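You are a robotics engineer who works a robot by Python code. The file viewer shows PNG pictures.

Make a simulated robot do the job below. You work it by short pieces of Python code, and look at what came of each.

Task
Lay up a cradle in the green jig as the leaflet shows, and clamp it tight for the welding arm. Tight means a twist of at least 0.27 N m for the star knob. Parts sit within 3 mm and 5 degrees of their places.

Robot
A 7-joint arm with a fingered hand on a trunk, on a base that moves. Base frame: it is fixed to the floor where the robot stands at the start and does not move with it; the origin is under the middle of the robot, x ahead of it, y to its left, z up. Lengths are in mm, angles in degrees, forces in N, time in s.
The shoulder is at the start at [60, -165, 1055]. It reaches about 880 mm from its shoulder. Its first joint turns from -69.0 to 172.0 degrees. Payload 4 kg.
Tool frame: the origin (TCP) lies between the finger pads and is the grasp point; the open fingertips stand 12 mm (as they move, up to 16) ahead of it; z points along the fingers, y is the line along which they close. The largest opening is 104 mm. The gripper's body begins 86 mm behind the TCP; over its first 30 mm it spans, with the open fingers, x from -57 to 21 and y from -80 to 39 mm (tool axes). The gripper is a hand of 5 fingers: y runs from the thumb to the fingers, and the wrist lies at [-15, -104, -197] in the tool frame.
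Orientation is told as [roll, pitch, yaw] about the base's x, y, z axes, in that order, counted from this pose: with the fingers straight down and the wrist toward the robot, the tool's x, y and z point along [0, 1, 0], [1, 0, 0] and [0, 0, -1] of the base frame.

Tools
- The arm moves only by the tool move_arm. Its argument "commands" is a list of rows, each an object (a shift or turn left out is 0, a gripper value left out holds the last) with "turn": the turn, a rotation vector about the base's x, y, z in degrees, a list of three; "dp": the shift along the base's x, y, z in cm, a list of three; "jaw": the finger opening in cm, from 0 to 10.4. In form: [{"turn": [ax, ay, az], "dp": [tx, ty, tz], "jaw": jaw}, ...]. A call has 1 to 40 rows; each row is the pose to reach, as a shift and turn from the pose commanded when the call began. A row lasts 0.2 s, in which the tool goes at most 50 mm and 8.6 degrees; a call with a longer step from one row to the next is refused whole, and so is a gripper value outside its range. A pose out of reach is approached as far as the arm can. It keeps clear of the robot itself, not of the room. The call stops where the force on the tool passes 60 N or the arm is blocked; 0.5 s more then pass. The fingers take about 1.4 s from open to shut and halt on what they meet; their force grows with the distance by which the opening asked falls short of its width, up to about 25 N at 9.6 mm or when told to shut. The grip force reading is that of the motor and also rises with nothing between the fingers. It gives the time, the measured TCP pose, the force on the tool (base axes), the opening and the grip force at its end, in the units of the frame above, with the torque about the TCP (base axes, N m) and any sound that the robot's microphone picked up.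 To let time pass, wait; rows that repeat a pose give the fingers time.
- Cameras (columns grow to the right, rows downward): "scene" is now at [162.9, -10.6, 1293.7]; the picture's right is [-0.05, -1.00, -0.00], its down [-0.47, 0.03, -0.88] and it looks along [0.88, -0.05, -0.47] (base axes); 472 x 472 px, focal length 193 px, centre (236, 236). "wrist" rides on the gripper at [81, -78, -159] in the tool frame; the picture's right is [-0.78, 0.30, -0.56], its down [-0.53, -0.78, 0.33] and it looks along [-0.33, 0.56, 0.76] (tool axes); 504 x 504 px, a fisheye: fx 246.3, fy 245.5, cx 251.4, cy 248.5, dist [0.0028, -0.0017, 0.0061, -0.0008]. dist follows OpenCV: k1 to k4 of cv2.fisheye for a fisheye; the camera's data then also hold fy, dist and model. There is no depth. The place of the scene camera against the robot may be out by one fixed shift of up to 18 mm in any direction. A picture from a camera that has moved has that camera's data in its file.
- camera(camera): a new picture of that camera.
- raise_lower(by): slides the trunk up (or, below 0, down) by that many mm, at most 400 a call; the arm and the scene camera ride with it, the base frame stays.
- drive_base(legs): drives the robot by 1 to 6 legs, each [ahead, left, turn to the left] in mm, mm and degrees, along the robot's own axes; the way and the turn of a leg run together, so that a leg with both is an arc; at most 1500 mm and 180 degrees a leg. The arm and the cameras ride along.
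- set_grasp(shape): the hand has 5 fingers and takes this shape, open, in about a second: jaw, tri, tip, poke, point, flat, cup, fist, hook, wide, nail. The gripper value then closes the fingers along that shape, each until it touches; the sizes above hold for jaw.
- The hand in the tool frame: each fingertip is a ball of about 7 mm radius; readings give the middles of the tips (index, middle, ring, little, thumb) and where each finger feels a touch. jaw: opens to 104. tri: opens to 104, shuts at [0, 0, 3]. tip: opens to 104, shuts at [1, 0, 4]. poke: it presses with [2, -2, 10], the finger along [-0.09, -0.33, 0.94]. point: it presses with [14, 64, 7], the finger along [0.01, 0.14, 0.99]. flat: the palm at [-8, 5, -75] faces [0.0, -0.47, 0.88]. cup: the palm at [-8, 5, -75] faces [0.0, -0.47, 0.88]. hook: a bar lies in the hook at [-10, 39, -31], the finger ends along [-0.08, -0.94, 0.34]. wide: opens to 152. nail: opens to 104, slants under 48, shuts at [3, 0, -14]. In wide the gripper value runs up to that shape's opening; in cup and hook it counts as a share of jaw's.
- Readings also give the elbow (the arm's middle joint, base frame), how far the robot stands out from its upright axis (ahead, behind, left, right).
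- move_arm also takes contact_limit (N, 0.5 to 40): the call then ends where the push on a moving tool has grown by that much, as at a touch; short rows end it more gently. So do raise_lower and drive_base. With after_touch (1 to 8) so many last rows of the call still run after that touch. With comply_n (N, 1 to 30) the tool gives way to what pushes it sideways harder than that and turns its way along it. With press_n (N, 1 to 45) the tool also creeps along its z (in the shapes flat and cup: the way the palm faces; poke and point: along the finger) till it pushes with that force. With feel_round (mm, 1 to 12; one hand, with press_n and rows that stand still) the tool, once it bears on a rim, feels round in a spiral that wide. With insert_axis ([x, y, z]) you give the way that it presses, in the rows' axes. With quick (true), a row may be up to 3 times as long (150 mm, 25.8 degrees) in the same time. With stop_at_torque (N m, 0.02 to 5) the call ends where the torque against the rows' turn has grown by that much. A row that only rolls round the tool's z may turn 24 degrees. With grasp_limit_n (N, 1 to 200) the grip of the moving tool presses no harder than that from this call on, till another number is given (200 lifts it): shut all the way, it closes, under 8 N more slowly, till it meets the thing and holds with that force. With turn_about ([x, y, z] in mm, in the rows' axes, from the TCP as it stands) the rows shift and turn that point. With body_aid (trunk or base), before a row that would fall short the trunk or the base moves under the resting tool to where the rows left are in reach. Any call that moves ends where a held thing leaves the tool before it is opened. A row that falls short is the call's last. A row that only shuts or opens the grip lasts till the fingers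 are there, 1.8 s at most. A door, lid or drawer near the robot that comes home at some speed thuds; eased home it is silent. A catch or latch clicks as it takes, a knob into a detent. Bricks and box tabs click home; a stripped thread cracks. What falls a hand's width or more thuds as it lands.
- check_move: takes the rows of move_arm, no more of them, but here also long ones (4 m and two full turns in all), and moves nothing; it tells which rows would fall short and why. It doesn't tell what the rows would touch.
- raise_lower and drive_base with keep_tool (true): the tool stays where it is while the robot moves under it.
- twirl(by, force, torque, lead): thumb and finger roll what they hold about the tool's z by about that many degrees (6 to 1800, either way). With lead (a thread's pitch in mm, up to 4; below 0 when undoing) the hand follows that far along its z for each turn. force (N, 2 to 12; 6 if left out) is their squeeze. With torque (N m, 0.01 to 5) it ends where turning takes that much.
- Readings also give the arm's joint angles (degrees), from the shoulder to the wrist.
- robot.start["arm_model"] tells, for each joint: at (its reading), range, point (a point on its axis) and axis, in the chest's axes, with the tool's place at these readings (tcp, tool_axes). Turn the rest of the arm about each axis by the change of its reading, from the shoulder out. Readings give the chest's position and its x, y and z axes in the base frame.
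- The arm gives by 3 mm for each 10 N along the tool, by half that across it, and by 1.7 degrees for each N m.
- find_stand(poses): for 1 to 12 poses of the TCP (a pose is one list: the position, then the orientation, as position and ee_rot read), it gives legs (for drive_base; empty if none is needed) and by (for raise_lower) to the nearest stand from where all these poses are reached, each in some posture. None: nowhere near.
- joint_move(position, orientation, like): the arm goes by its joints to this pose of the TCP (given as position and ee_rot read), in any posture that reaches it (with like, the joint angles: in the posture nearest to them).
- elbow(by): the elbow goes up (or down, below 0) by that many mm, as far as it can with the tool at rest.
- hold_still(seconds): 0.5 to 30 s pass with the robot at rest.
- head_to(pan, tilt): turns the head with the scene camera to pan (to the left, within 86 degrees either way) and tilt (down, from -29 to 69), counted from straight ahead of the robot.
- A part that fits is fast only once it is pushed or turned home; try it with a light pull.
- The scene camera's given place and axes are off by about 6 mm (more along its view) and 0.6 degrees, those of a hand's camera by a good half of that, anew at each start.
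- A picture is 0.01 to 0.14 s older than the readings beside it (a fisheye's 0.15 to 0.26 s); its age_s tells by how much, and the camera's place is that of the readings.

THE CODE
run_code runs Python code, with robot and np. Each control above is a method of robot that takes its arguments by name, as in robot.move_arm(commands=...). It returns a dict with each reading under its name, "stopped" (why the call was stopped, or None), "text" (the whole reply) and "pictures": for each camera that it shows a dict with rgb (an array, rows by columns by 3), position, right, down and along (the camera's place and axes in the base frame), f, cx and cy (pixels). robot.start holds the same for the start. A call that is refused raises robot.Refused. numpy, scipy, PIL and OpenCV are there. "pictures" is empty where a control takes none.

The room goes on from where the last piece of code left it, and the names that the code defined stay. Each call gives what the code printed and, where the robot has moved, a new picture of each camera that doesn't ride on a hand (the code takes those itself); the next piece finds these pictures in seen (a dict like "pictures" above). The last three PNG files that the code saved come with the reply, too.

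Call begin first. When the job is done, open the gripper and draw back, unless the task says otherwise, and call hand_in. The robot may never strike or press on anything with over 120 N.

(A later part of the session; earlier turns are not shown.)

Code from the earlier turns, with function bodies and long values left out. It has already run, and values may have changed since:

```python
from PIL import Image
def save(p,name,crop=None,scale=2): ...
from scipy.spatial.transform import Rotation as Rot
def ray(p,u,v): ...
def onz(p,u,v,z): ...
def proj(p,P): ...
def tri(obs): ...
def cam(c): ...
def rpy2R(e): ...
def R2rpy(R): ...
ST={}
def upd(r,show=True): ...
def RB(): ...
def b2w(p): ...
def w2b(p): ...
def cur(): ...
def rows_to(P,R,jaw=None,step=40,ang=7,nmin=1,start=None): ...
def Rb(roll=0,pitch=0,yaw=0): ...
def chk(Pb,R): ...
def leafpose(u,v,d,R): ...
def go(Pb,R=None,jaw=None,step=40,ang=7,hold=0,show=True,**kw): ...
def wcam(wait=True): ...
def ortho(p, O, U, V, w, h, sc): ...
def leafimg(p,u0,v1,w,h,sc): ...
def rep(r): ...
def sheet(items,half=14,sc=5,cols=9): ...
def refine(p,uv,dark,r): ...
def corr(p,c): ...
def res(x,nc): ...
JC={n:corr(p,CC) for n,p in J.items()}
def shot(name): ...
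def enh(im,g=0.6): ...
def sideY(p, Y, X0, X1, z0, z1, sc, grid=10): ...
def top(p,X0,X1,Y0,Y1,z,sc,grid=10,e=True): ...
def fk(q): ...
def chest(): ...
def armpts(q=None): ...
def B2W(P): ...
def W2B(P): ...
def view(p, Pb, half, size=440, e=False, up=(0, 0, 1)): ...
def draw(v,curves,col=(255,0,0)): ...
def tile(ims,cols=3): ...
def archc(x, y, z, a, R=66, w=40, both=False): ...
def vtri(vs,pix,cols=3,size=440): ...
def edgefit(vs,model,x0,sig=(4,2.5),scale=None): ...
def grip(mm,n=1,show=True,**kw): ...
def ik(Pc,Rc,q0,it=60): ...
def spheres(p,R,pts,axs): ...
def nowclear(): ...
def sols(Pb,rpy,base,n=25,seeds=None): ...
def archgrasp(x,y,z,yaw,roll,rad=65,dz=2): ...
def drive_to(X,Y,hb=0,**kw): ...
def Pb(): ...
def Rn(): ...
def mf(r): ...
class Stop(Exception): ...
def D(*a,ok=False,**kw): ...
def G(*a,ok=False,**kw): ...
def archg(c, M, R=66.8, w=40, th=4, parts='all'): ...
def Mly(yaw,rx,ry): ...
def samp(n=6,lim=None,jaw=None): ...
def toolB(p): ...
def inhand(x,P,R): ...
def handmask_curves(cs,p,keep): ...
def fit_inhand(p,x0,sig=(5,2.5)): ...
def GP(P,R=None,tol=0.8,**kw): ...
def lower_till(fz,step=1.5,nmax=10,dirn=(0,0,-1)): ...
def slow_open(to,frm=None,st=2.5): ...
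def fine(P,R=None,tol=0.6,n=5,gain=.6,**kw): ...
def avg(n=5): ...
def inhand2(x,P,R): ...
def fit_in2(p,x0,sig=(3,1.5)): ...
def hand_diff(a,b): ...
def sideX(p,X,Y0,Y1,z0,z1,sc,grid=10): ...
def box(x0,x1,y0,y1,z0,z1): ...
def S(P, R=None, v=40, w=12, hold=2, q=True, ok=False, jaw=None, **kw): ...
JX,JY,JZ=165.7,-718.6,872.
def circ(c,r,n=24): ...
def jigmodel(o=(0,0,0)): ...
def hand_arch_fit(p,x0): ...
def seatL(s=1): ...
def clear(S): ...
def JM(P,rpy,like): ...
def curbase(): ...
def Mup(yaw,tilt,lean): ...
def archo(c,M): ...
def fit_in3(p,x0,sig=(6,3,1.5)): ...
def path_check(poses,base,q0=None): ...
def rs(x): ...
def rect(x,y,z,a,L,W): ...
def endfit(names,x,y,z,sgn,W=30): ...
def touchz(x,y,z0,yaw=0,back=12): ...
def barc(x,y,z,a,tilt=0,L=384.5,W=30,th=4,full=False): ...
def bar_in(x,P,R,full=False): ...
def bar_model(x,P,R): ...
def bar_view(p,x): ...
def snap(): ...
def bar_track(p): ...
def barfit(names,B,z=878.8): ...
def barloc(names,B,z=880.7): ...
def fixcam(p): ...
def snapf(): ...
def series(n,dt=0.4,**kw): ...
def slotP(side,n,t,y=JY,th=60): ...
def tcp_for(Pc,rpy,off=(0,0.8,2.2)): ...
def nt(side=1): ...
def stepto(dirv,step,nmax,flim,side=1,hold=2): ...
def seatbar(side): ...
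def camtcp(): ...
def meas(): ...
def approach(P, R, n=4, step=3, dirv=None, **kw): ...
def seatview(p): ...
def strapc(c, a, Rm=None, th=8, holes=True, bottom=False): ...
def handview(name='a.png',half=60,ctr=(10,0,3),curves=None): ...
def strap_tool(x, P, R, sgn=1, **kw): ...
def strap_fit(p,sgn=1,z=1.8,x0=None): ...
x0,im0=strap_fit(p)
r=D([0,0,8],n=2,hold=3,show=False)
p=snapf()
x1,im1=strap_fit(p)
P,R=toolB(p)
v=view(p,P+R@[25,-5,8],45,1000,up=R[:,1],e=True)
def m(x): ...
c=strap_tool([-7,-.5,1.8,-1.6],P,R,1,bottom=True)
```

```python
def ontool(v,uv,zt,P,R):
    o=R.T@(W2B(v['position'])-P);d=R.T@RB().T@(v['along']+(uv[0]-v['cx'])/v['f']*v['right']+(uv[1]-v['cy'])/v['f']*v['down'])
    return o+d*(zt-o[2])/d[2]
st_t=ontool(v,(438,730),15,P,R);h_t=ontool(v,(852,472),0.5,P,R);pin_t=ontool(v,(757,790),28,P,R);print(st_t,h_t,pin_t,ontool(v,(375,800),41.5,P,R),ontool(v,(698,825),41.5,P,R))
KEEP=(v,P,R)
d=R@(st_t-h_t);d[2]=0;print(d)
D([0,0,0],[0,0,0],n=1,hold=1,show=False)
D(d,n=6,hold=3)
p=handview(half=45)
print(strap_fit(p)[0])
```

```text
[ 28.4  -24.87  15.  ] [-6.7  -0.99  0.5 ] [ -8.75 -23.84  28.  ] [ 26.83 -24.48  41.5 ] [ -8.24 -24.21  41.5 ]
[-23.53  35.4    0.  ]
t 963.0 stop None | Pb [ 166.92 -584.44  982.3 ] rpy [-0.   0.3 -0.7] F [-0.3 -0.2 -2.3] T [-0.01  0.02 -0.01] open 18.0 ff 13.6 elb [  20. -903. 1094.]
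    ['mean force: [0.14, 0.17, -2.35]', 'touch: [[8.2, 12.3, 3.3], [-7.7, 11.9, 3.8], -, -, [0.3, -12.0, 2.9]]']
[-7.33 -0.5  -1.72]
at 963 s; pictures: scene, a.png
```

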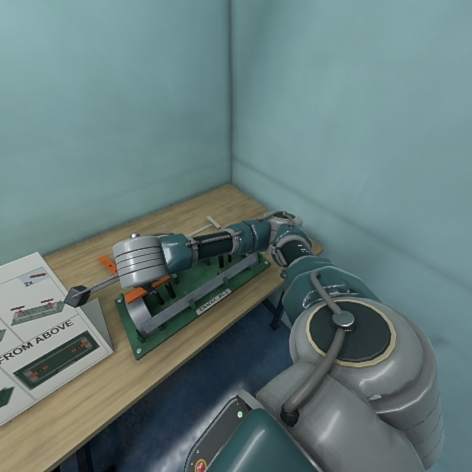

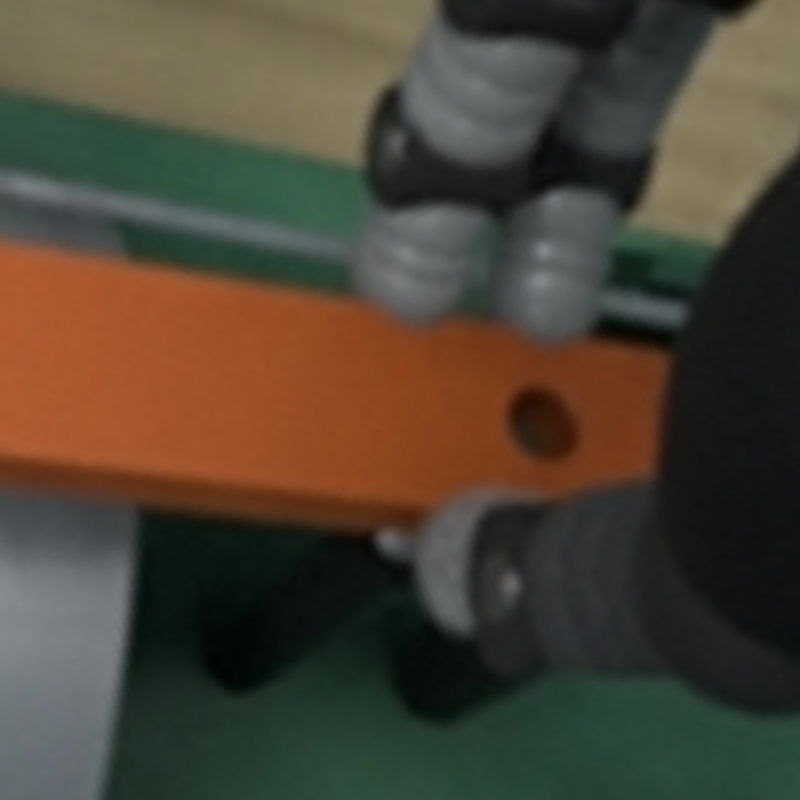

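```python
def down(n,step=1.0,flim=1.5,W=2.0,hold=2):
    for i in range(n):
        r=D([0,0,-step],n=1,hold=hold,show=False);f=mf(r)+[0,0,W]
        print('  ',Pb().round(1),f.round(1),r['opening'],r['finger_force'])
        if f[2]>flim: return True
    return False
print(down(10))
p=handview(half=45);print(strap_fit(p)[0])
```

```text
[ 166.9 -584.4  982.4] [-0.2  0.   0. ] 18.0 13.2
   [ 167.3 -583.3  980.2] [ 0.2  0.1 -0.4] 18.0 12.4
   [ 167.  -583.5  979.4] [ 0.3 -0.3  0. ] 18.0 13.1
   [ 168.1 -582.7  978.2] [0.2 0.  0.5] 18.1 12.8
   [ 167.4 -583.   977.9] [0.1 0.4 0.5] 18.1 13.4
   [ 168.3 -583.2  975.7] [-0.2  0.5  0.1] 17.8 12.6
   [ 166.8 -583.9  975.5] [0.2 0.1 0.3] 17.8 13.0
   [ 166.7 -583.7  975.5] [-0.1  0.4 -0.6] 17.8 11.9
   [ 167.3 -582.4  974.5] [-0.3  0.3  0.3] 17.8 12.4
   [ 167.  -583.9  972. ] [0.1 1.6 0.1] 18.0 11.4
False
[-6.77 -1.03 -1.16]
at 970 s; pictures: scene, a.png
```

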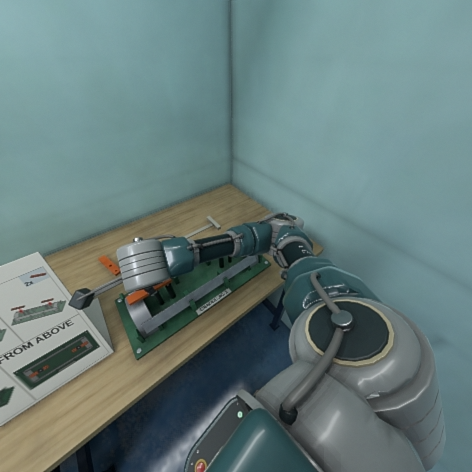

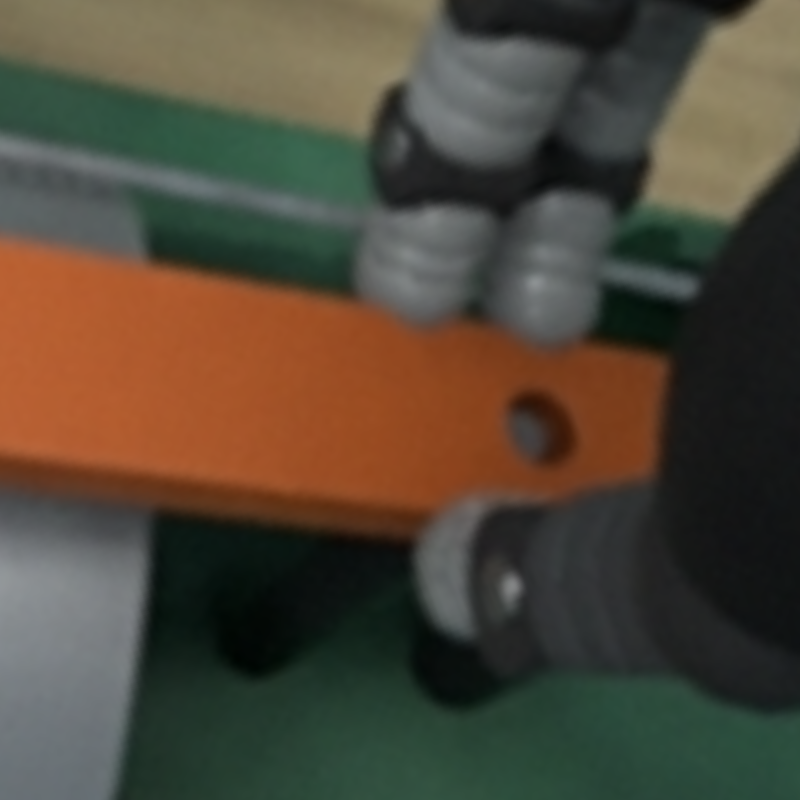

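```python
D([-.4,.5,0],n=1,hold=1,show=False)
print(down(10,1.5,2.0))
p=handview(half=60);print(strap_fit(p)[0],ST['touch'])
```

```text
[ 166.9 -583.3  970.9] [-0.1 -0.4  0.1] 17.5 12.4
   [ 166.5 -582.6  968.1] [ 0.  -0.2 -0.3] 17.5 12.3
   [ 166.6 -583.3  967.2] [ 0.1  0.1 -0. ] 17.5 13.2
   [ 167.6 -582.9  966.4] [-0.4  0.4 -0.2] 17.5 12.6
   [ 167.2 -583.3  965.7] [ 0.1 -0.   0.1] 17.6 12.5
   [ 167.3 -582.2  963.3] [-0.   0.  -0.3] 18.1 12.9
   [ 167.6 -582.7  962.4] [0.7 0.3 0.2] 18.2 13.8
   [ 165.7 -582.8  960. ] [ 0.8  0.1 -0. ] 18.2 13.4
   [ 166.9 -581.9  958.3] [ 0.2  0.5 -0.1] 18.2 13.5
   [ 166.4 -582.2  957.9] [0.6 0.5 0.1] 18.2 13.2
False
[-7.13 -0.41 -1.8 ] [[8.4, 12.0, 4.0], [-9.0, 11.5, 4.2], None, None, [-0.2, -11.7, 2.5]]
at 978 s; pictures: scene, a.png
```

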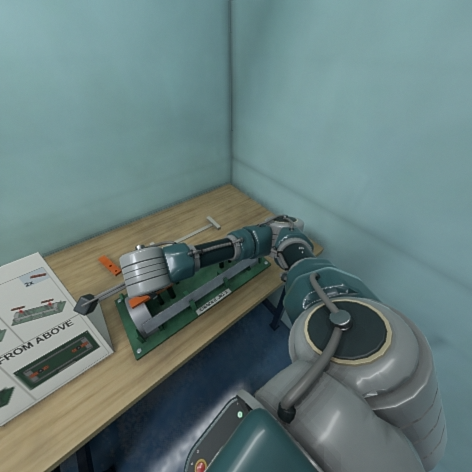

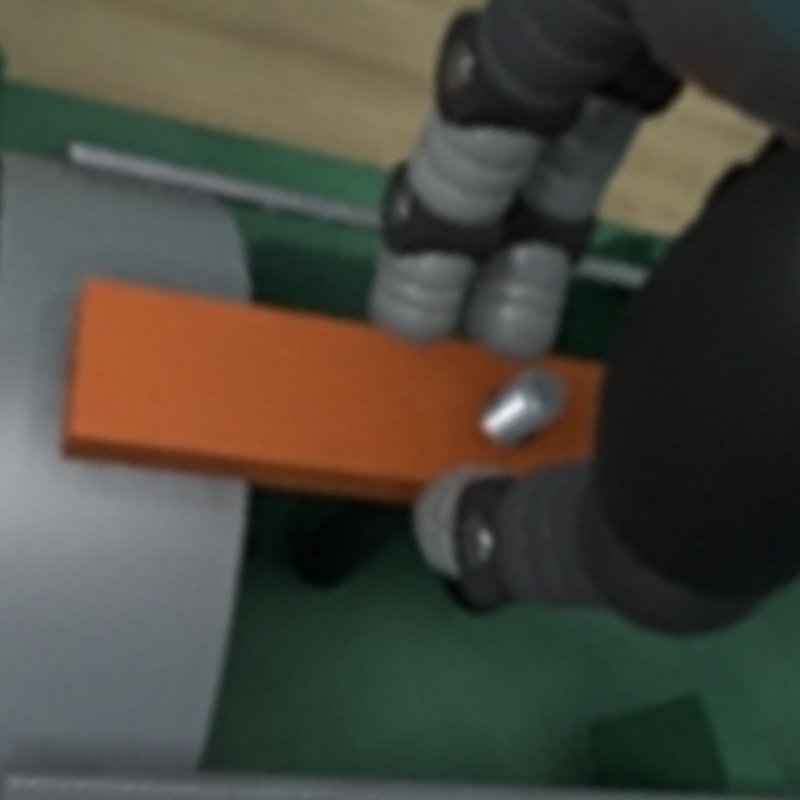

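```python
D([.3,.2,0],n=1,hold=1,show=False)
print(down(10,1.2,2.5))
p=handview(half=60);print(strap_fit(p)[0],ST['touch'])
```

```text
[ 166.8 -582.3  957.1] [ 0.4  0.3 -0.1] 18.2 13.0
   [ 166.  -581.6  954.2] [-0.1  0.6  0.4] 18.2 13.1
   [ 167.2 -582.1  954.4] [-0.4  0.5  0.1] 18.2 14.1
   [ 167.5 -583.2  952.9] [ 0.2 -0.2  1. ] 18.2 13.8
   [ 167.6 -583.1  952.7] [-0.5  0.2  1.9] 18.3 13.6
   [ 167.6 -582.6  952.1] [-1.   0.6  6.1] 18.2 13.6
True
[-7.17 -0.67 -0.4 ] [[8.8, 11.5, 4.5], [-9.1, 10.9, 3.1], None, None, [0.2, -12.3, 2.8]]
at 983 s; pictures: scene, a.png
```

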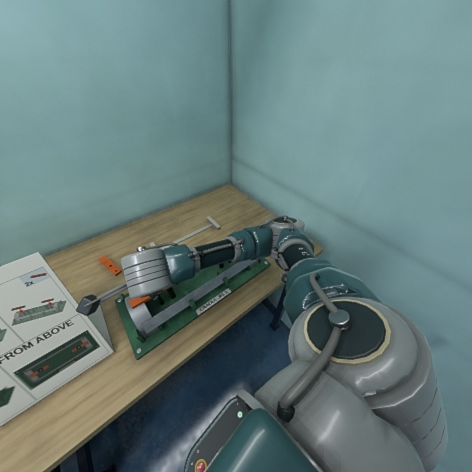

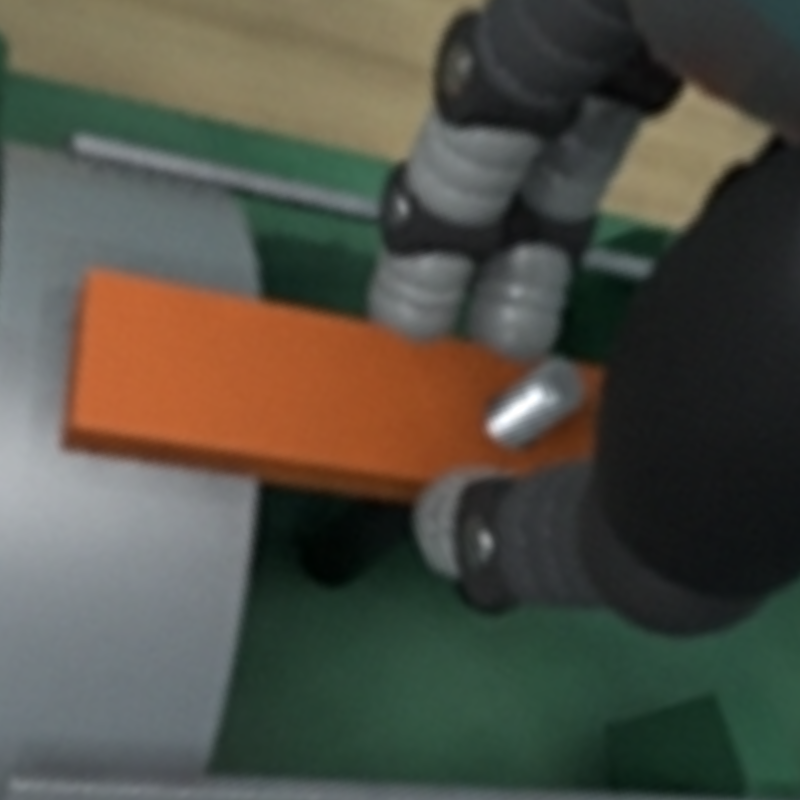

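```python
D([0,0,.7],n=1,hold=1,show=False)
for j in(18,23,28,34,40):
    r=grip(j,2,show=False);print(j,r['opening'],r['finger_force'],mf(r).round(1))
D([0,0,35],n=4,hold=2)
S([215,-650,1000],[0,-5,0],v=50)
p=shot('sL');save(p,'b.png')
Image.fromarray(draw(view(p,[JX,JY+128,950],80,900,e=True,up=(1,0,0)),strapc([JX,JY+128.8,951.5],90,th=10),(0,255,255))).save('a.png')
```

```text
18 19.4 0.0 [0.1 0.3 0.2]
23 24.8 5.3 [ 0.3  0.2 -0.2]
28 27.1 0.0 [-0.1 -0.2 -0. ]
34 33.3 0.0 [0.2 0.1 0.2]
40 38.3 0.0 [ 0.  -0.2 -0. ]
t 990.7 stop None | Pb [ 165.83 -582.54  985.1 ] rpy [-0.1  0.3 -0.7] F [-1.3  0.5 -0.3] T [ 0.    0.01 -0.02] open 38.3 ff 0.0 elb [  19. -900. 1093.]
    ['mean force: [-0.4, 0.11, 0.29]']
t 994.0 stop None | Pb [ 216.05 -650.18 1001.6 ] rpy [-0.  -4.7 -0.3] F [-1.   0.5  0.4] T [ 0.03  0.01 -0.02] open 38.4 ff 0.1 elb [ -21. -953. 1120.]
    ['mean force: [-0.04, 0.1, -0.25]']
    q [54.7, 55.8, -57.6, 129.0, 36.7, -88.9, 68.3] {'leaf': 158, 'back': 400, 'right': 189, 'table': 201, 'jig': 112}
at 995 s; pictures: scene, b.png, a.png
```

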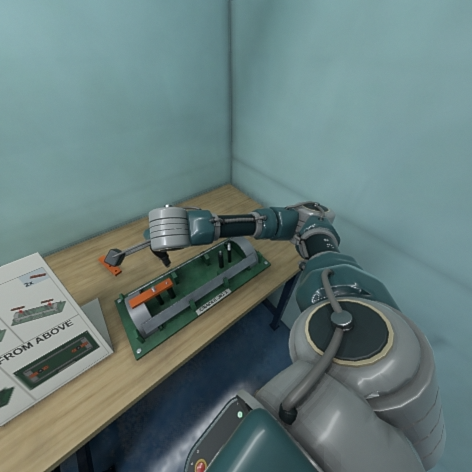

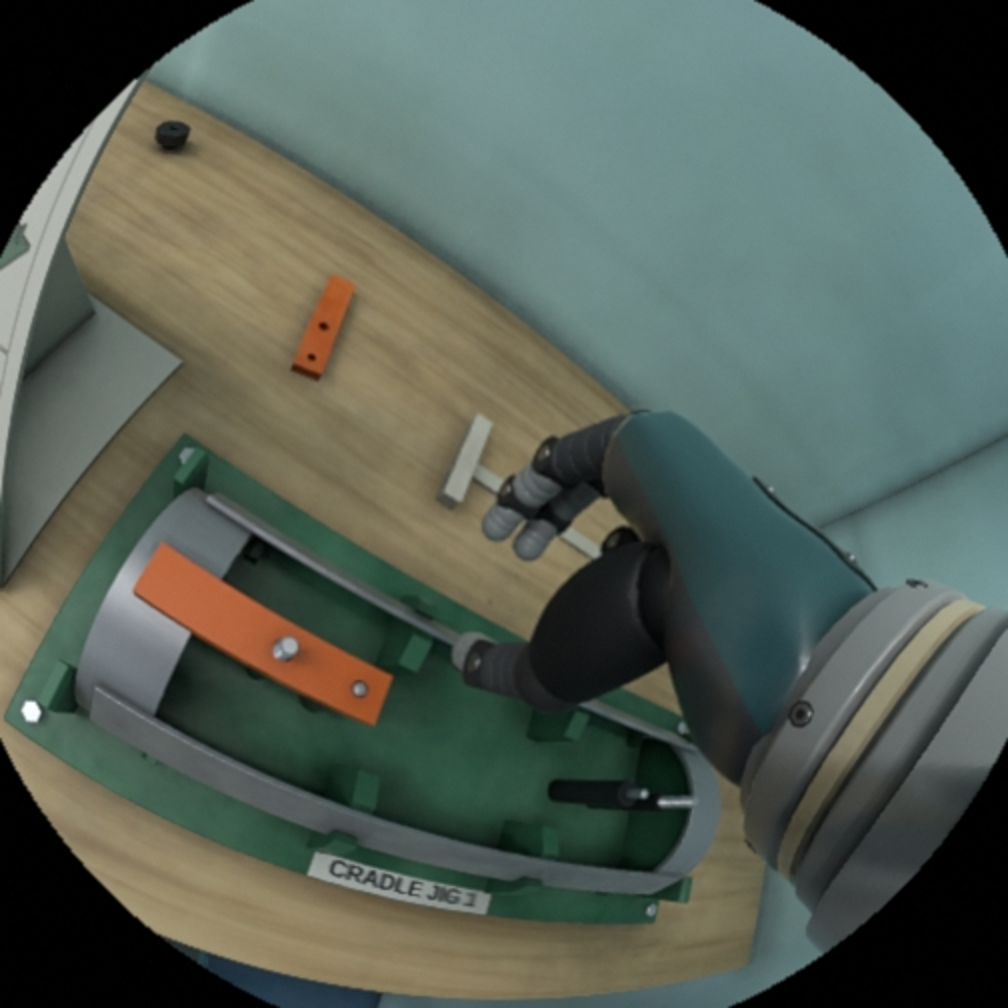

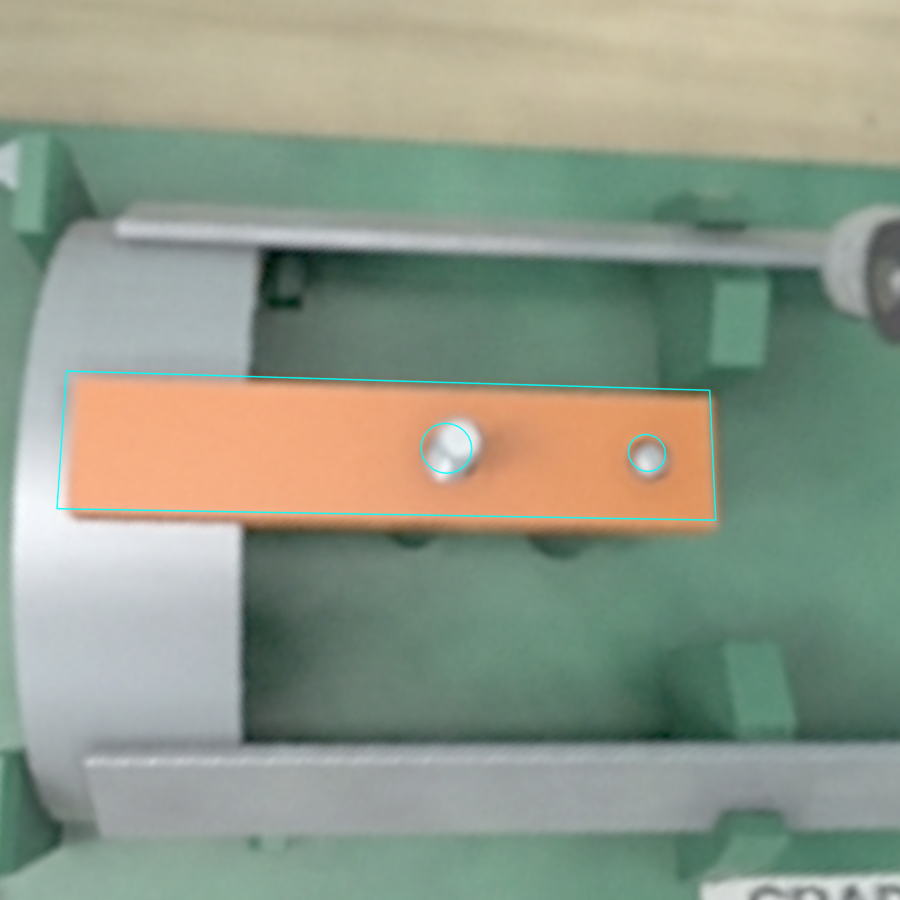

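```python
zc=curbase()[3]
poses=[([330,-680,1030],[0,0,20]),([400,-580,1020],[0,0,65]),([422,-505,960],[0,0,109]),([422,-505,872],[0,0,109]),([422,-505,1000],[0,0,109]),([330,-680,1020],[0,0,55]),([200,-850,1000],[0,0,0]),([165.7,-855,950],[0,0,0])]
for base in [(-260,-560,20,zc),(-250,-520,12,zc),(-270,-480,10,zc)]:
    print(base);path_check(poses,base)
```

```text
(-260, -560, 20, 1230.2)
[330, -680, 1030] [0, 0, 20] True [ 52.  78. -48. 115.  64. -66.  37.] [  34. -975. 1190.] {'leaf': 170, 'back': 270, 'right': 167, 'table': 233, 'jig': 195}
[400, -580, 1020] [0, 0, 65] True [ 63.  54. -51.  84.  87. -70. -24.] [ 125. -876. 1146.] {'leaf': 156, 'back': 173, 'right': 266, 'table': 223, 'jig': 132}
[422, -505, 960] [0, 0, 109] True [ 72.  29. -56.  42.  98. -88. -81.] [ 178. -731. 1146.] {'leaf': 165, 'back': 86, 'right': 411, 'table': 163, 'jig': 152}
[422, -505, 872] [0, 0, 109] True [ 67.  24. -57.  31.  97. -82. -91.] [ 172. -706. 1116.] {'leaf': 167, 'back': 90, 'right': 436, 'table': 75, 'jig': 125}
[422, -505, 1000] [0, 0, 109] True [ 75.  30. -56.  44.  98. -91. -78.] [ 182. -735. 1162.] {'leaf': 160, 'back': 85, 'right': 407, 'table': 203, 'jig': 167}
[330, -680, 1020] [0, 0, 55] True [ 51.  78. -48. 104.  92. -59. -14.] [  34. -975. 1189.] {'leaf': 240, 'back': 250, 'right': 167, 'table': 223, 'jig': 196}
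[200, -850, 1000] [0, 0, 0] True [ 41. 122. -67. 133.  56. -34.  63.] [ -142. -1006.  1360.] {'leaf': 322, 'back': 407, 'right': 136, 'table': 203, 'jig': 100}
[165.7, -855, 950] [0, 0, 0] True [ 47. 121. -83. 135.  36. -31.  74.] [ -151. -1014.  1341.] {'leaf': 330, 'back': 441, 'right': 128, 'table': 153, 'jig': 58}
(-250, -520, 12, 1230.2)
[330, -680, 1030] [0, 0, 20] True [ 56.  72. -51. 112.  65. -68.  31.] [  14. -954. 1174.] {'leaf': 170, 'back': 270, 'right': 188, 'table': 233, 'jig': 191}
[400, -580, 1020] [0, 0, 65] True [ 66.  48. -54.  81.  89. -71. -28.] [ 111. -856. 1146.] {'leaf': 156, 'back': 173, 'right': 286, 'table': 223, 'jig': 134}
[422, -505, 960] [0, 0, 109] True [ 74.  22. -59.  39.  99. -89. -85.] [ 170. -711. 1152.] {'leaf': 165, 'back': 87, 'right': 431, 'table': 163, 'jig': 159}
[422, -505, 872] [0, 0, 109] True [ 69.  17. -60.  26.  98. -84. -96.] [ 165. -680. 1124.] {'leaf': 167, 'back': 92, 'right': 462, 'table': 75, 'jig': 122}
[422, -505, 1000] [0, 0, 109] True [ 77.  23. -59.  41.  99. -92. -81.] [ 173. -716. 1168.] {'leaf': 160, 'back': 86, 'right': 426, 'table': 203, 'jig': 177}
[330, -680, 1020] [0, 0, 55] True [ 57.  71. -52. 100.  93. -63. -20.] [  18. -951. 1173.] {'leaf': 240, 'back': 250, 'right': 191, 'table': 223, 'jig': 185}
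[200, -850, 1000] [0, 0, 0] True [ 42. 115. -62. 128.  64. -36.  50.] [-167. -991. 1332.] {'leaf': 322, 'back': 407, 'right': 151, 'table': 203, 'jig': 100}
[165.7, -855, 950] [0, 0, 0] True [ 44. 115. -76. 131.  45. -30.  62.] [-175. -992. 1327.] {'leaf': 330, 'back': 441, 'right': 150, 'table': 153, 'jig': 58}
(-270, -480, 10, 1230.2)
[330, -680, 1030] [0, 0, 20] True [ 58.  71. -51. 105.  69. -65.  22.] [ -16. -920. 1175.] {'leaf': 170, 'back': 270, 'right': 222, 'table': 233, 'jig': 195}
[400, -580, 1020] [0, 0, 65] True [ 68.  46. -55.  73.  91. -73. -36.] [  88. -819. 1151.] {'leaf': 156, 'back': 173, 'right': 323, 'table': 223, 'jig': 148}
[422, -505, 960] [0, 0, 109] True [ 79.  15. -60.  19.  98. -93. -97.] [ 153. -643. 1177.] {'leaf': 155, 'back': 93, 'right': 499, 'table': 163, 'jig': 163}
[422, -505, 872] [0, 0, 109] False [ 71.  18. -65.  25. 102. -85. -99.] [ 140. -662. 1131.] {'leaf': 153, 'back': 113, 'right': 480, 'table': 80, 'jig': 120}
[422, -505, 1000] [0, 0, 109] True [ 82.  17. -64.  23. 103. -95. -93.] [ 154. -655. 1195.] {'leaf': 160, 'back': 91, 'right': 487, 'table': 203, 'jig': 183}
[330, -680, 1020] [0, 0, 55] True [ 64.  69. -58.  92.  98. -64. -28.] [  -4. -914. 1181.] {'leaf': 240, 'back': 250, 'right': 228, 'table': 223, 'jig': 190}
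[200, -850, 1000] [0, 0, 0] True [ 49. 109. -65. 120.  72. -38.  36.] [-192. -962. 1301.] {'leaf': 322, 'back': 407, 'right': 180, 'table': 203, 'jig': 100}
[165.7, -855, 950] [0, 0, 0] True [ 47. 112. -76. 122.  59. -28.  45.] [-202. -960. 1307.] {'leaf': 330, 'back': 441, 'right': 182, 'table': 153, 'jig': 58}
at 995 s; pictures: none, as the robot has not moved
```

```python
S([260,-800,1050],[0,0,0],v=90,w=20,hold=1)
drive_to(-252,-565,21)
S([400,-600,1020],[0,0,65],v=90,w=25,hold=1)
S([455,-495,935],[0,0,109],v=70,w=25)
p=shot('s1a')
Image.fromarray(top(p,350,500,-545,-465,871,6)).save('a.png')
```

```text
t 997.9 stop None | Pb [ 260.27 -800.37 1047.2 ] rpy [ 0.2 -0.6  0. ] F [-0.4  0.2 -0.1] T [-0.04  0.01  0.04] open 38.4 ff 0.0 elb [  -92. -1011.  1184.]
    q [56.4, 74.4, -48.9, 115.2, 59.7, -73.7, 44.7] {'leaf': 265, 'back': 351, 'right': 128, 'table': 252, 'jig': 159}
t 1000.3 stop None | Pb [ 353.46 -670.33 1047.1 ] rpy [ 0.2 -0.4 14.5] F [-0.3 -0.  -0.4] T [0.01 0.03 0.  ] open 38.4 ff 0.1 elb [  67. -963. 1182.]
base in bench [-253.55 -561.19    0.  ] 20.9 chest z 1232.6 {'leaf': 150, 'back': 251, 'right': 180, 'table': 252, 'jig': 194}
t 1003.7 stop None | Pb [ 399.6  -597.75 1020.6 ] rpy [-0.1  0.  64.8] F [ 0.1 -0.3  1.7] T [0.03 0.01 0.  ] open 38.4 ff 0.0 elb [ 123. -896. 1147.]
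    q [59.7, 58.3, -48.5, 88.4, 87.2, -69.5, -22.6] {'leaf': 170, 'back': 175, 'right': 246, 'table': 224, 'jig': 136}
t 1008.3 stop None | Pb [ 455.22 -496.17  933.9 ] rpy [  0.2  -0.2 109. ] F [ 0.  -0.5 -0.3] T [-0.02  0.02  0.02] open 38.4 ff 0.1 elb [ 195. -687. 1150.]
    ['mean force: [0.01, -0.05, 0.12]']
    q [73.5, 21.6, -53.0, 26.3, 93.1, -88.1, -89.4] {'leaf': 175, 'back': 57, 'right': 448, 'table': 139, 'jig': 153}
at 1009 s; pictures: scene, a.png
```

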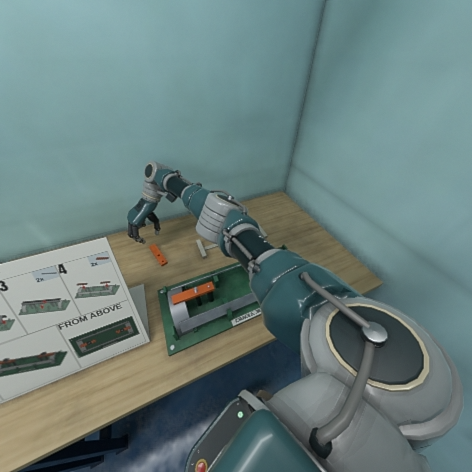

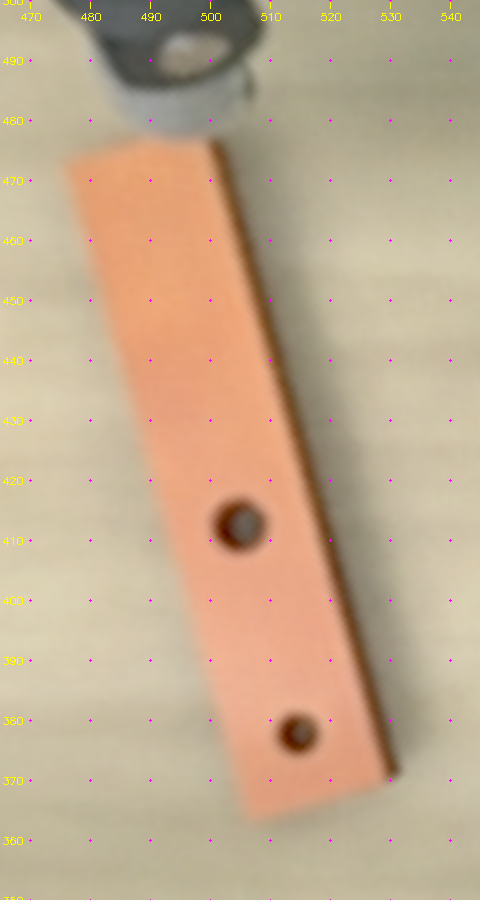

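```python
S([420.9,-502.4,895],[0,0,105.5],v=40,jaw=38,q=True)
p2=shot('s1b')
v1=view(JC['s1a'],[421,-502,870],65,600,up=(0,1,0));v2=view(p2,[421,-502,870],65,600,up=(0,1,0))
for v in(v1,v2):
    print(edgefit([v],lambda x:[c for i,c in enumerate(strapc([x[0],x[1],870.5],x[2])) if i in(1,2,4,5)],[412.5,-504.7,15.5]))
Image.fromarray(np.hstack([draw(v,strapc([412.5,-504.7,870.5],15.5,bottom=True),(0,0,255)) for v in(v1,v2)])).save('a.png')
```

```text
t 1012.3 stop None | Pb [ 421.64 -501.7   895.7 ] rpy [  0.    0.1 105.5] F [ 0.2 -0.1  0.4] T [ 0.01 -0.02  0.02] open 37.5 ff 0.0 elb [ 180. -746. 1107.]
    ['mean force: [0.16, 0.22, 0.18]']
    q [63.4, 30.7, -54.1, 47.9, 94.9, -80.5, -78.0] {'leaf': 164, 'back': 94, 'right': 396, 'table': 100, 'jig': 111}
[ 412.56 -505.04   15.53]
[ 412.45 -503.05   15.91]
at 1013 s; pictures: scene, a.png
```

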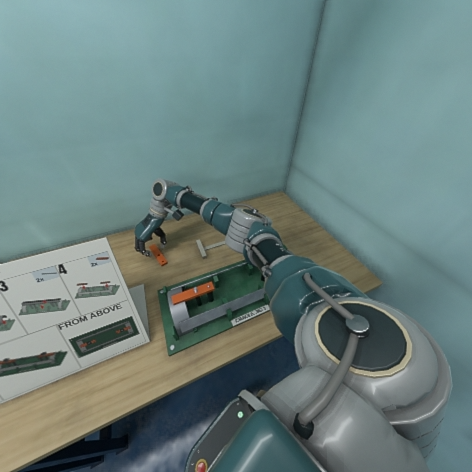

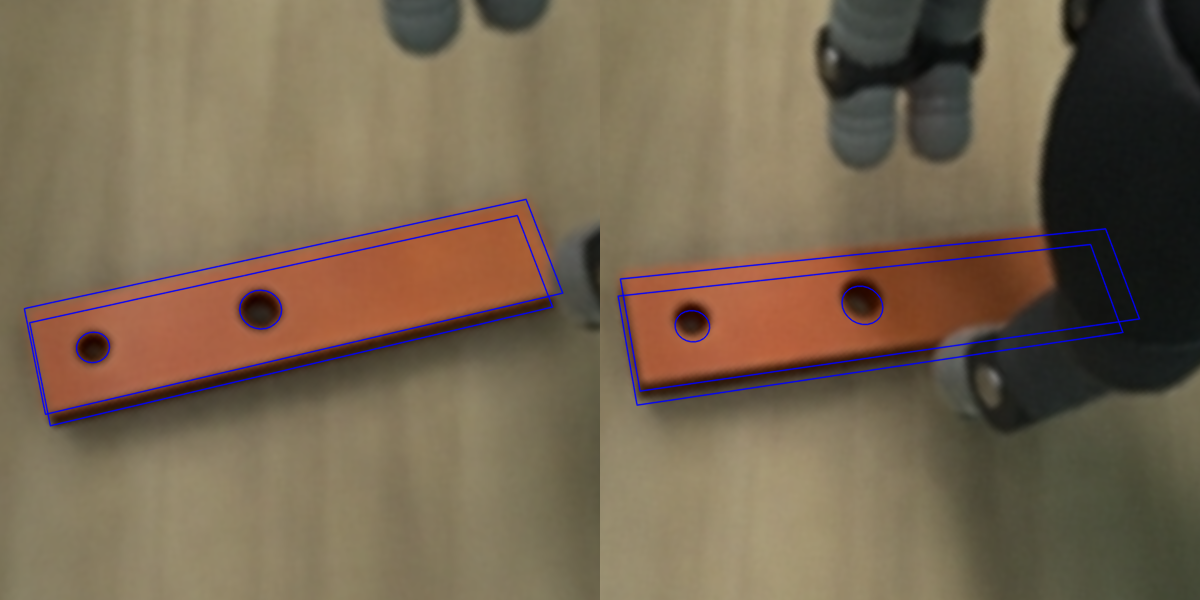

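```python
approach([421,-501.7,875.5],[0,0,105.8],n=4,step=3)
ok=lower_till(1.0,step=1.0,nmax=7);print(ok)
if ok:
    D([0,0,.7],n=1,hold=2,show=False)
    for j in(31,26,21,17,13):
        r=grip(j,2,show=False);print(j,r['opening'],r['finger_force'],mf(r).round(1),r.get('touch'))
    avg(3)
p=snapf();x0,im0=strap_fit(p,-1);print(x0);Image.fromarray(im0).save('a.png')
```

```text
t 1014.0 stop None | Pb [ 421.42 -502.78  889.2 ] rpy [  0.1   0.  106. ] F [ 0.4 -0.1  0. ] T [ 0.02 -0.02  0.02] open 37.5 ff 0.1 elb [ 177. -741. 1109.]
    ['mean force: [0.17, 0.25, -0.3]']
approach: now [ 421.07 -501.22  874.77] [  0.1   0.  106. ] target [ 421.  -501.7  875.5]
   [ 421.58 -501.89  873.9 ] [ 0.18 -0.37  0.35]
   [ 420.4  -499.96  873.6 ] [ 0.24 -0.13 -0.08]
   [ 421.74 -500.68  871.9 ] [0.36 0.38 0.01]
   [ 421.2  -501.77  871.7 ] [ 0.39 -0.14  1.37]
True
31 31.7 0.1 [0.  0.3 0.7] None
26 25.7 2.0 [-0.1  0.1  0.2] [[8.5, 14.2, 4.3], [-9.1, 14.0, 3.5], None, None, [0.9, -9.8, 3.8]]
21 22.0 5.9 [0.  0.7 0.1] [[8.6, 13.8, 3.9], [-7.9, 14.4, 4.0], None, None, [-0.4, -9.5, 2.5]]
17 21.5 13.3 [0.1 0.6 0.3] [[9.0, 13.8, 4.2], [-9.0, 12.9, 4.8], None, None, [-0.1, -11.4, 2.5]]
13 20.6 21.6 [-0.3  0.   0.3] [[8.0, 14.7, 4.3], [-8.9, 13.2, 3.8], None, None, [0.0, -10.5, 1.6]]
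1029.1 op 19.8 touch [[9.1, 14.1, 3.9], [-8.2, 12.8, 3.7], [-0.2, -10.0, 1.9]] tips [[9.3, 18.1, 4.0], [-8.0, 17.9, 3.8], [1.2, -14.6, 1.7]]
[8.31 1.33 1.18]
at 1029 s; pictures: scene, a.png
```

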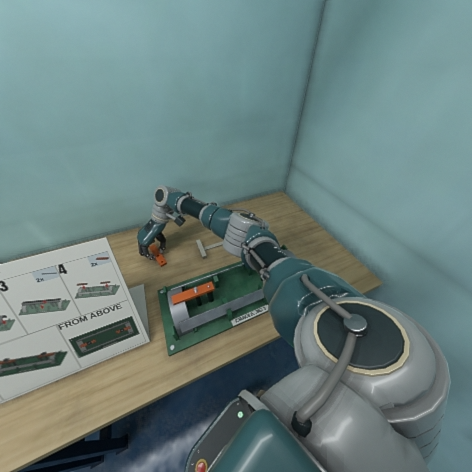

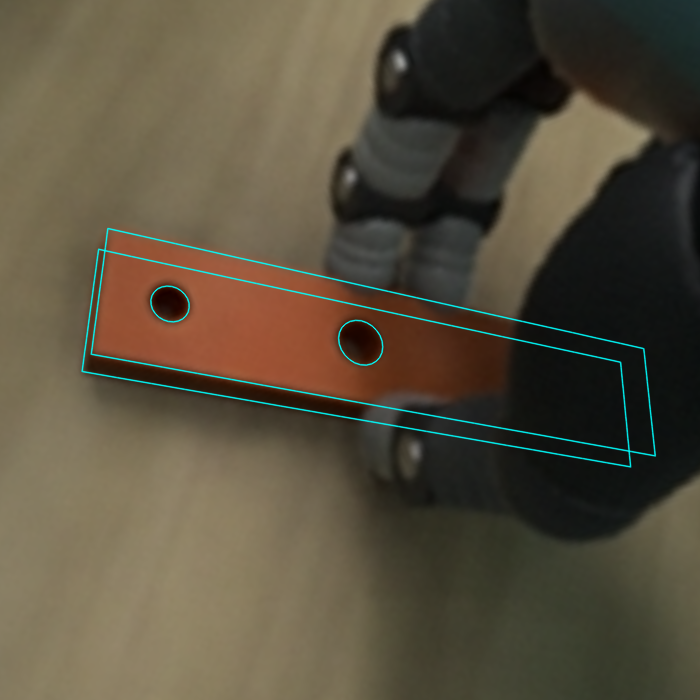

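```python
grip(24,2,show=False);grip(31,3,show=False)
D(Rn()@np.array([0,1.0,0.6]),n=1,hold=2,show=False)
for j in(26,21,15):
    r=grip(j,2,show=False);print(j,r['opening'],r['finger_force'],mf(r).round(1),r.get('touch'))
avg(4)
p=snapf();x0,im0=strap_fit(p,-1);print(x0);Image.fromarray(im0).save('a.png')
```

```text
26 25.7 2.4 [-0.1 -0.3  0.5] [[9.3, 13.0, 2.7], [-8.4, 11.8, 2.6], None, None, [0.3, -12.1, 1.1]]
21 23.0 7.0 [-0.1 -0.   0.4] [[8.7, 13.6, 3.6], [-8.8, 12.2, 2.8], None, None, [0.2, -11.1, 2.7]]
15 21.1 19.2 [-0.1  0.2  0. ] [[8.8, 13.0, 4.0], [-9.5, 12.5, 2.8], None, None, [-0.1, -10.3, 2.5]]
1036.7 op 21.1 touch [[8.7, 12.9, 4.0], [-8.6, 11.8, 3.1], [-0.1, -11.1, 2.1]] tips [[8.7, 16.7, 4.2], [-8.4, 17.0, 2.5], [0.4, -16.8, 2.1]]
[8.31 0.35 0.63]
at 1037 s; pictures: scene, a.png
```

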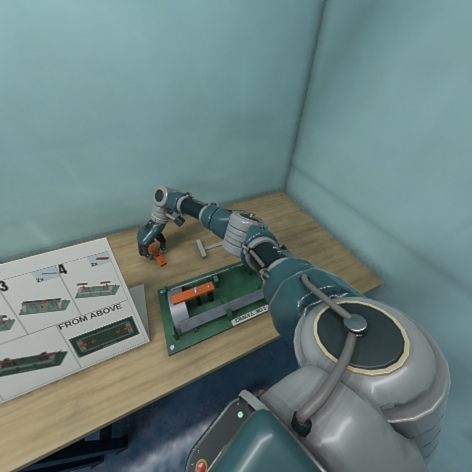

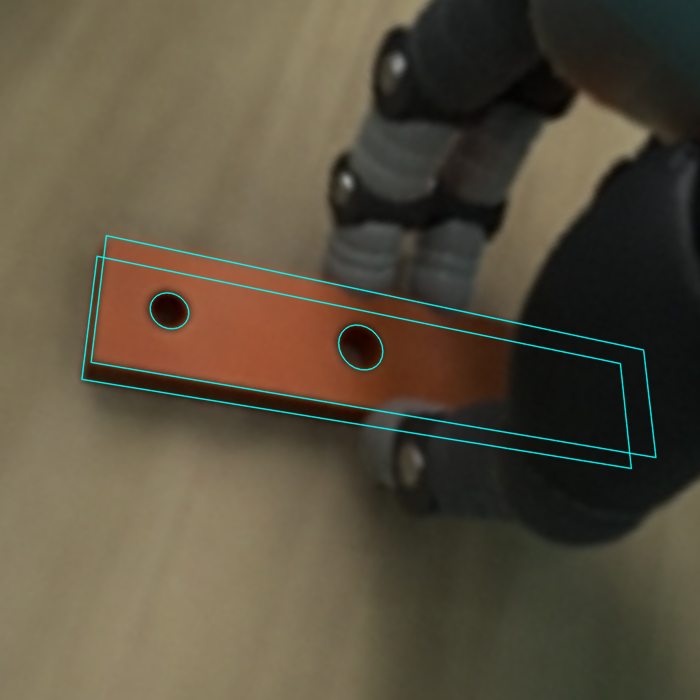

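```python
r=D([0,0,4],n=2,hold=2,show=False);print(mf(r),r['opening'],r['finger_force'])
r=D([0,0,6],n=2,hold=3,show=False);print(mf(r),r['opening'],r['finger_force'])
for i in range(2):
    avg(3);p=snapf();x1,im1=strap_fit(p,-1);print(x1)
Image.fromarray(im1).save('a.png')
```

```text
[ 0.42 -0.43 -2.41] 21.2 16.1
[ 0.05 -0.08 -1.65] 21.2 16.2
1039.6 op 21.2 touch [[8.9, 13.0, 3.9], [-9.3, 12.0, 4.1], [0.2, -12.0, 2.0]] tips [[8.7, 16.7, 4.2], [-8.8, 17.0, 3.9], [0.4, -17.1, 2.0]]
[8.23 0.3  0.99]
1040.7 op 21.2 touch [[8.7, 13.2, 4.4], [-8.1, 11.9, 3.0], [0.1, -12.1, 1.9]] tips [[8.7, 16.7, 4.2], [-8.7, 17.1, 2.9], [0.4, -17.1, 2.0]]
[8.58 0.15 0.47]
at 1041 s; pictures: scene, a.png
```

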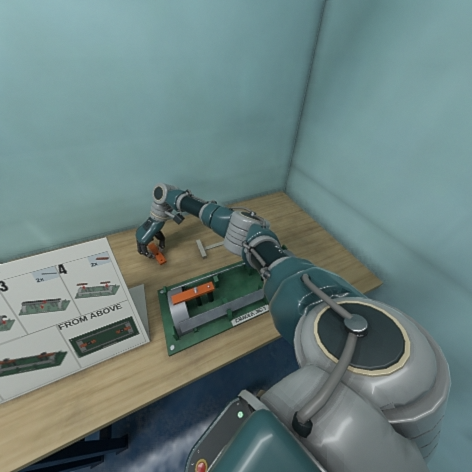

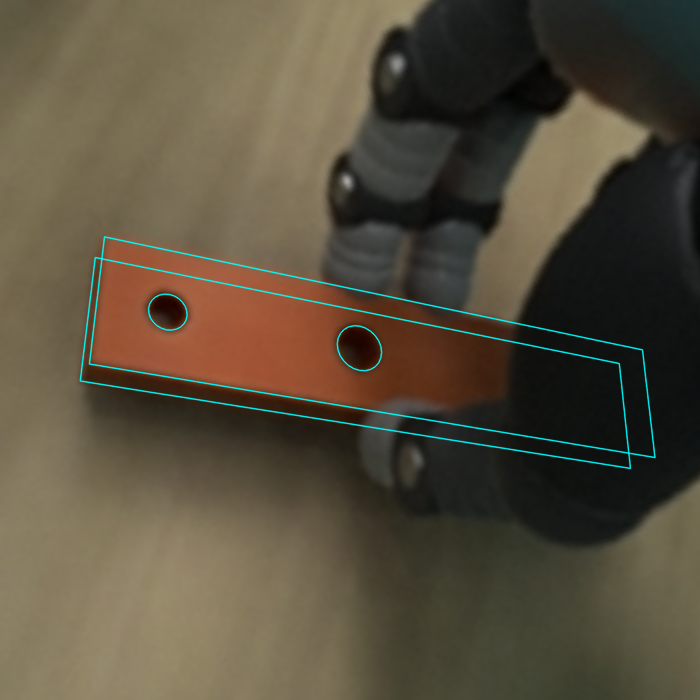

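```python
S([415,-530,985],[0,0,98],v=80,w=20,hold=1,q=False);print(strap_fit(snapf(),-1)[0])
S([370,-680,1010],[0,0,20],v=90,w=30,hold=1);print(strap_fit(snapf(),-1)[0])
drive_to(-320,-555,8)
S([188,-886,1000],[0,0,0.5],v=80,hold=1)
S([188,-886,983],[0,0,0.5],v=40,hold=3,q=False)
p=snapf();x1,im1=strap_fit(p,-1);print(x1)
P,R=toolB(p);v=view(p,P+R@[40,-8,8],45,1000,up=R[:,1],e=True)
Image.fromarray(v['rgb']).save('b.png')
Image.fromarray(draw(v,strap_tool([x1[0],x1[1],1.8,x1[2]],P,R,-1,bottom=True)+jigmodel((0,0,2.5)),(0,255,255))).save('a.png')
```

```text
t 1043.3 stop None | Pb [ 414.85 -530.05  985.  ] rpy [-0.  -0.1 98.1] F [ 0.2  0.1 -1.7] T [-0.01  0.   -0.02] open 21.2 ff 15.8 elb [ 171. -797. 1128.]
    ['touch: [[9.0, 12.7, 3.6], [-7.8, 12.1, 2.9], -, -, [0.5, -12.1, 2.1]]']
[9.06 0.12 1.89]
t 1047.7 stop None | Pb [ 369.49 -682.55 1009.5 ] rpy [-0.1  0.2 20.2] F [-0.8  0.  -1.9] T [ 0.02  0.   -0.01] open 20.8 ff 15.5 elb [  62. -963. 1172.]
    ['touch: [[7.7, 12.9, 4.0], [-7.7, 12.1, 2.8], -, -, [-0.7, -11.4, 2.8]]']
    q [48.6, 74.0, -45.8, 109.8, 61.0, -66.1, 34.7] {'leaf': 155, 'back': 231, 'right': 177, 'table': 214, 'jig': 174}
[ 8.62 -0.01  0.58]
t 1049.7 stop None | Pb [ 261.16 -808.38 1009.6 ] rpy [-0.2  0.2  7.3] F [ 0.3  0.3 -1.9] T [-0.    0.03 -0.01] open 20.8 ff 15.8 elb [ -104. -1017.  1170.]
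    ['touch: [[7.8, 12.5, 3.7], [-7.7, 12.2, 2.9], -, -, [-0.2, -10.8, 1.7]]']
base in bench [-318.73 -555.8     0.  ] 8.0 chest z 1231.2 {'leaf': 276, 'back': 344, 'right': 124, 'table': 212, 'jig': 122}
t 1053.0 stop None | Pb [ 188.61 -885.96 1000.3 ] rpy [-0.1 -0.1  0.5] F [-0.6 -1.  -2.4] T [-0.03 -0.    0.  ] open 20.8 ff 16.1 elb [ -194. -1047.  1259.]
    ['touch: [[7.5, 12.9, 4.3], [-8.5, 11.6, 2.7], -, -, [0.9, -10.3, 2.4]]']
    q [39.3, 96.6, -49.1, 118.7, 64.8, -49.2, 42.9] {'leaf': 359, 'back': 420, 'right': 93, 'table': 206, 'jig': 112}
t 1054.5 stop None | Pb [ 187.9  -886.58  983.1 ] rpy [0.1 0.1 0.5] F [-0.1  0.8 -2.3] T [ 0.    0.   -0.02] open 20.8 ff 15.6 elb [ -196. -1047.  1257.]
    ['mean force: [-0.17, 0.25, -2.26]', 'touch: [[8.5, 13.2, 4.1], [-8.2, 11.6, 3.0], -, -, [0.1, -11.5, 1.4]]']
[8.66 0.18 1.09]
at 1055 s; pictures: scene, b.png, a.png
```

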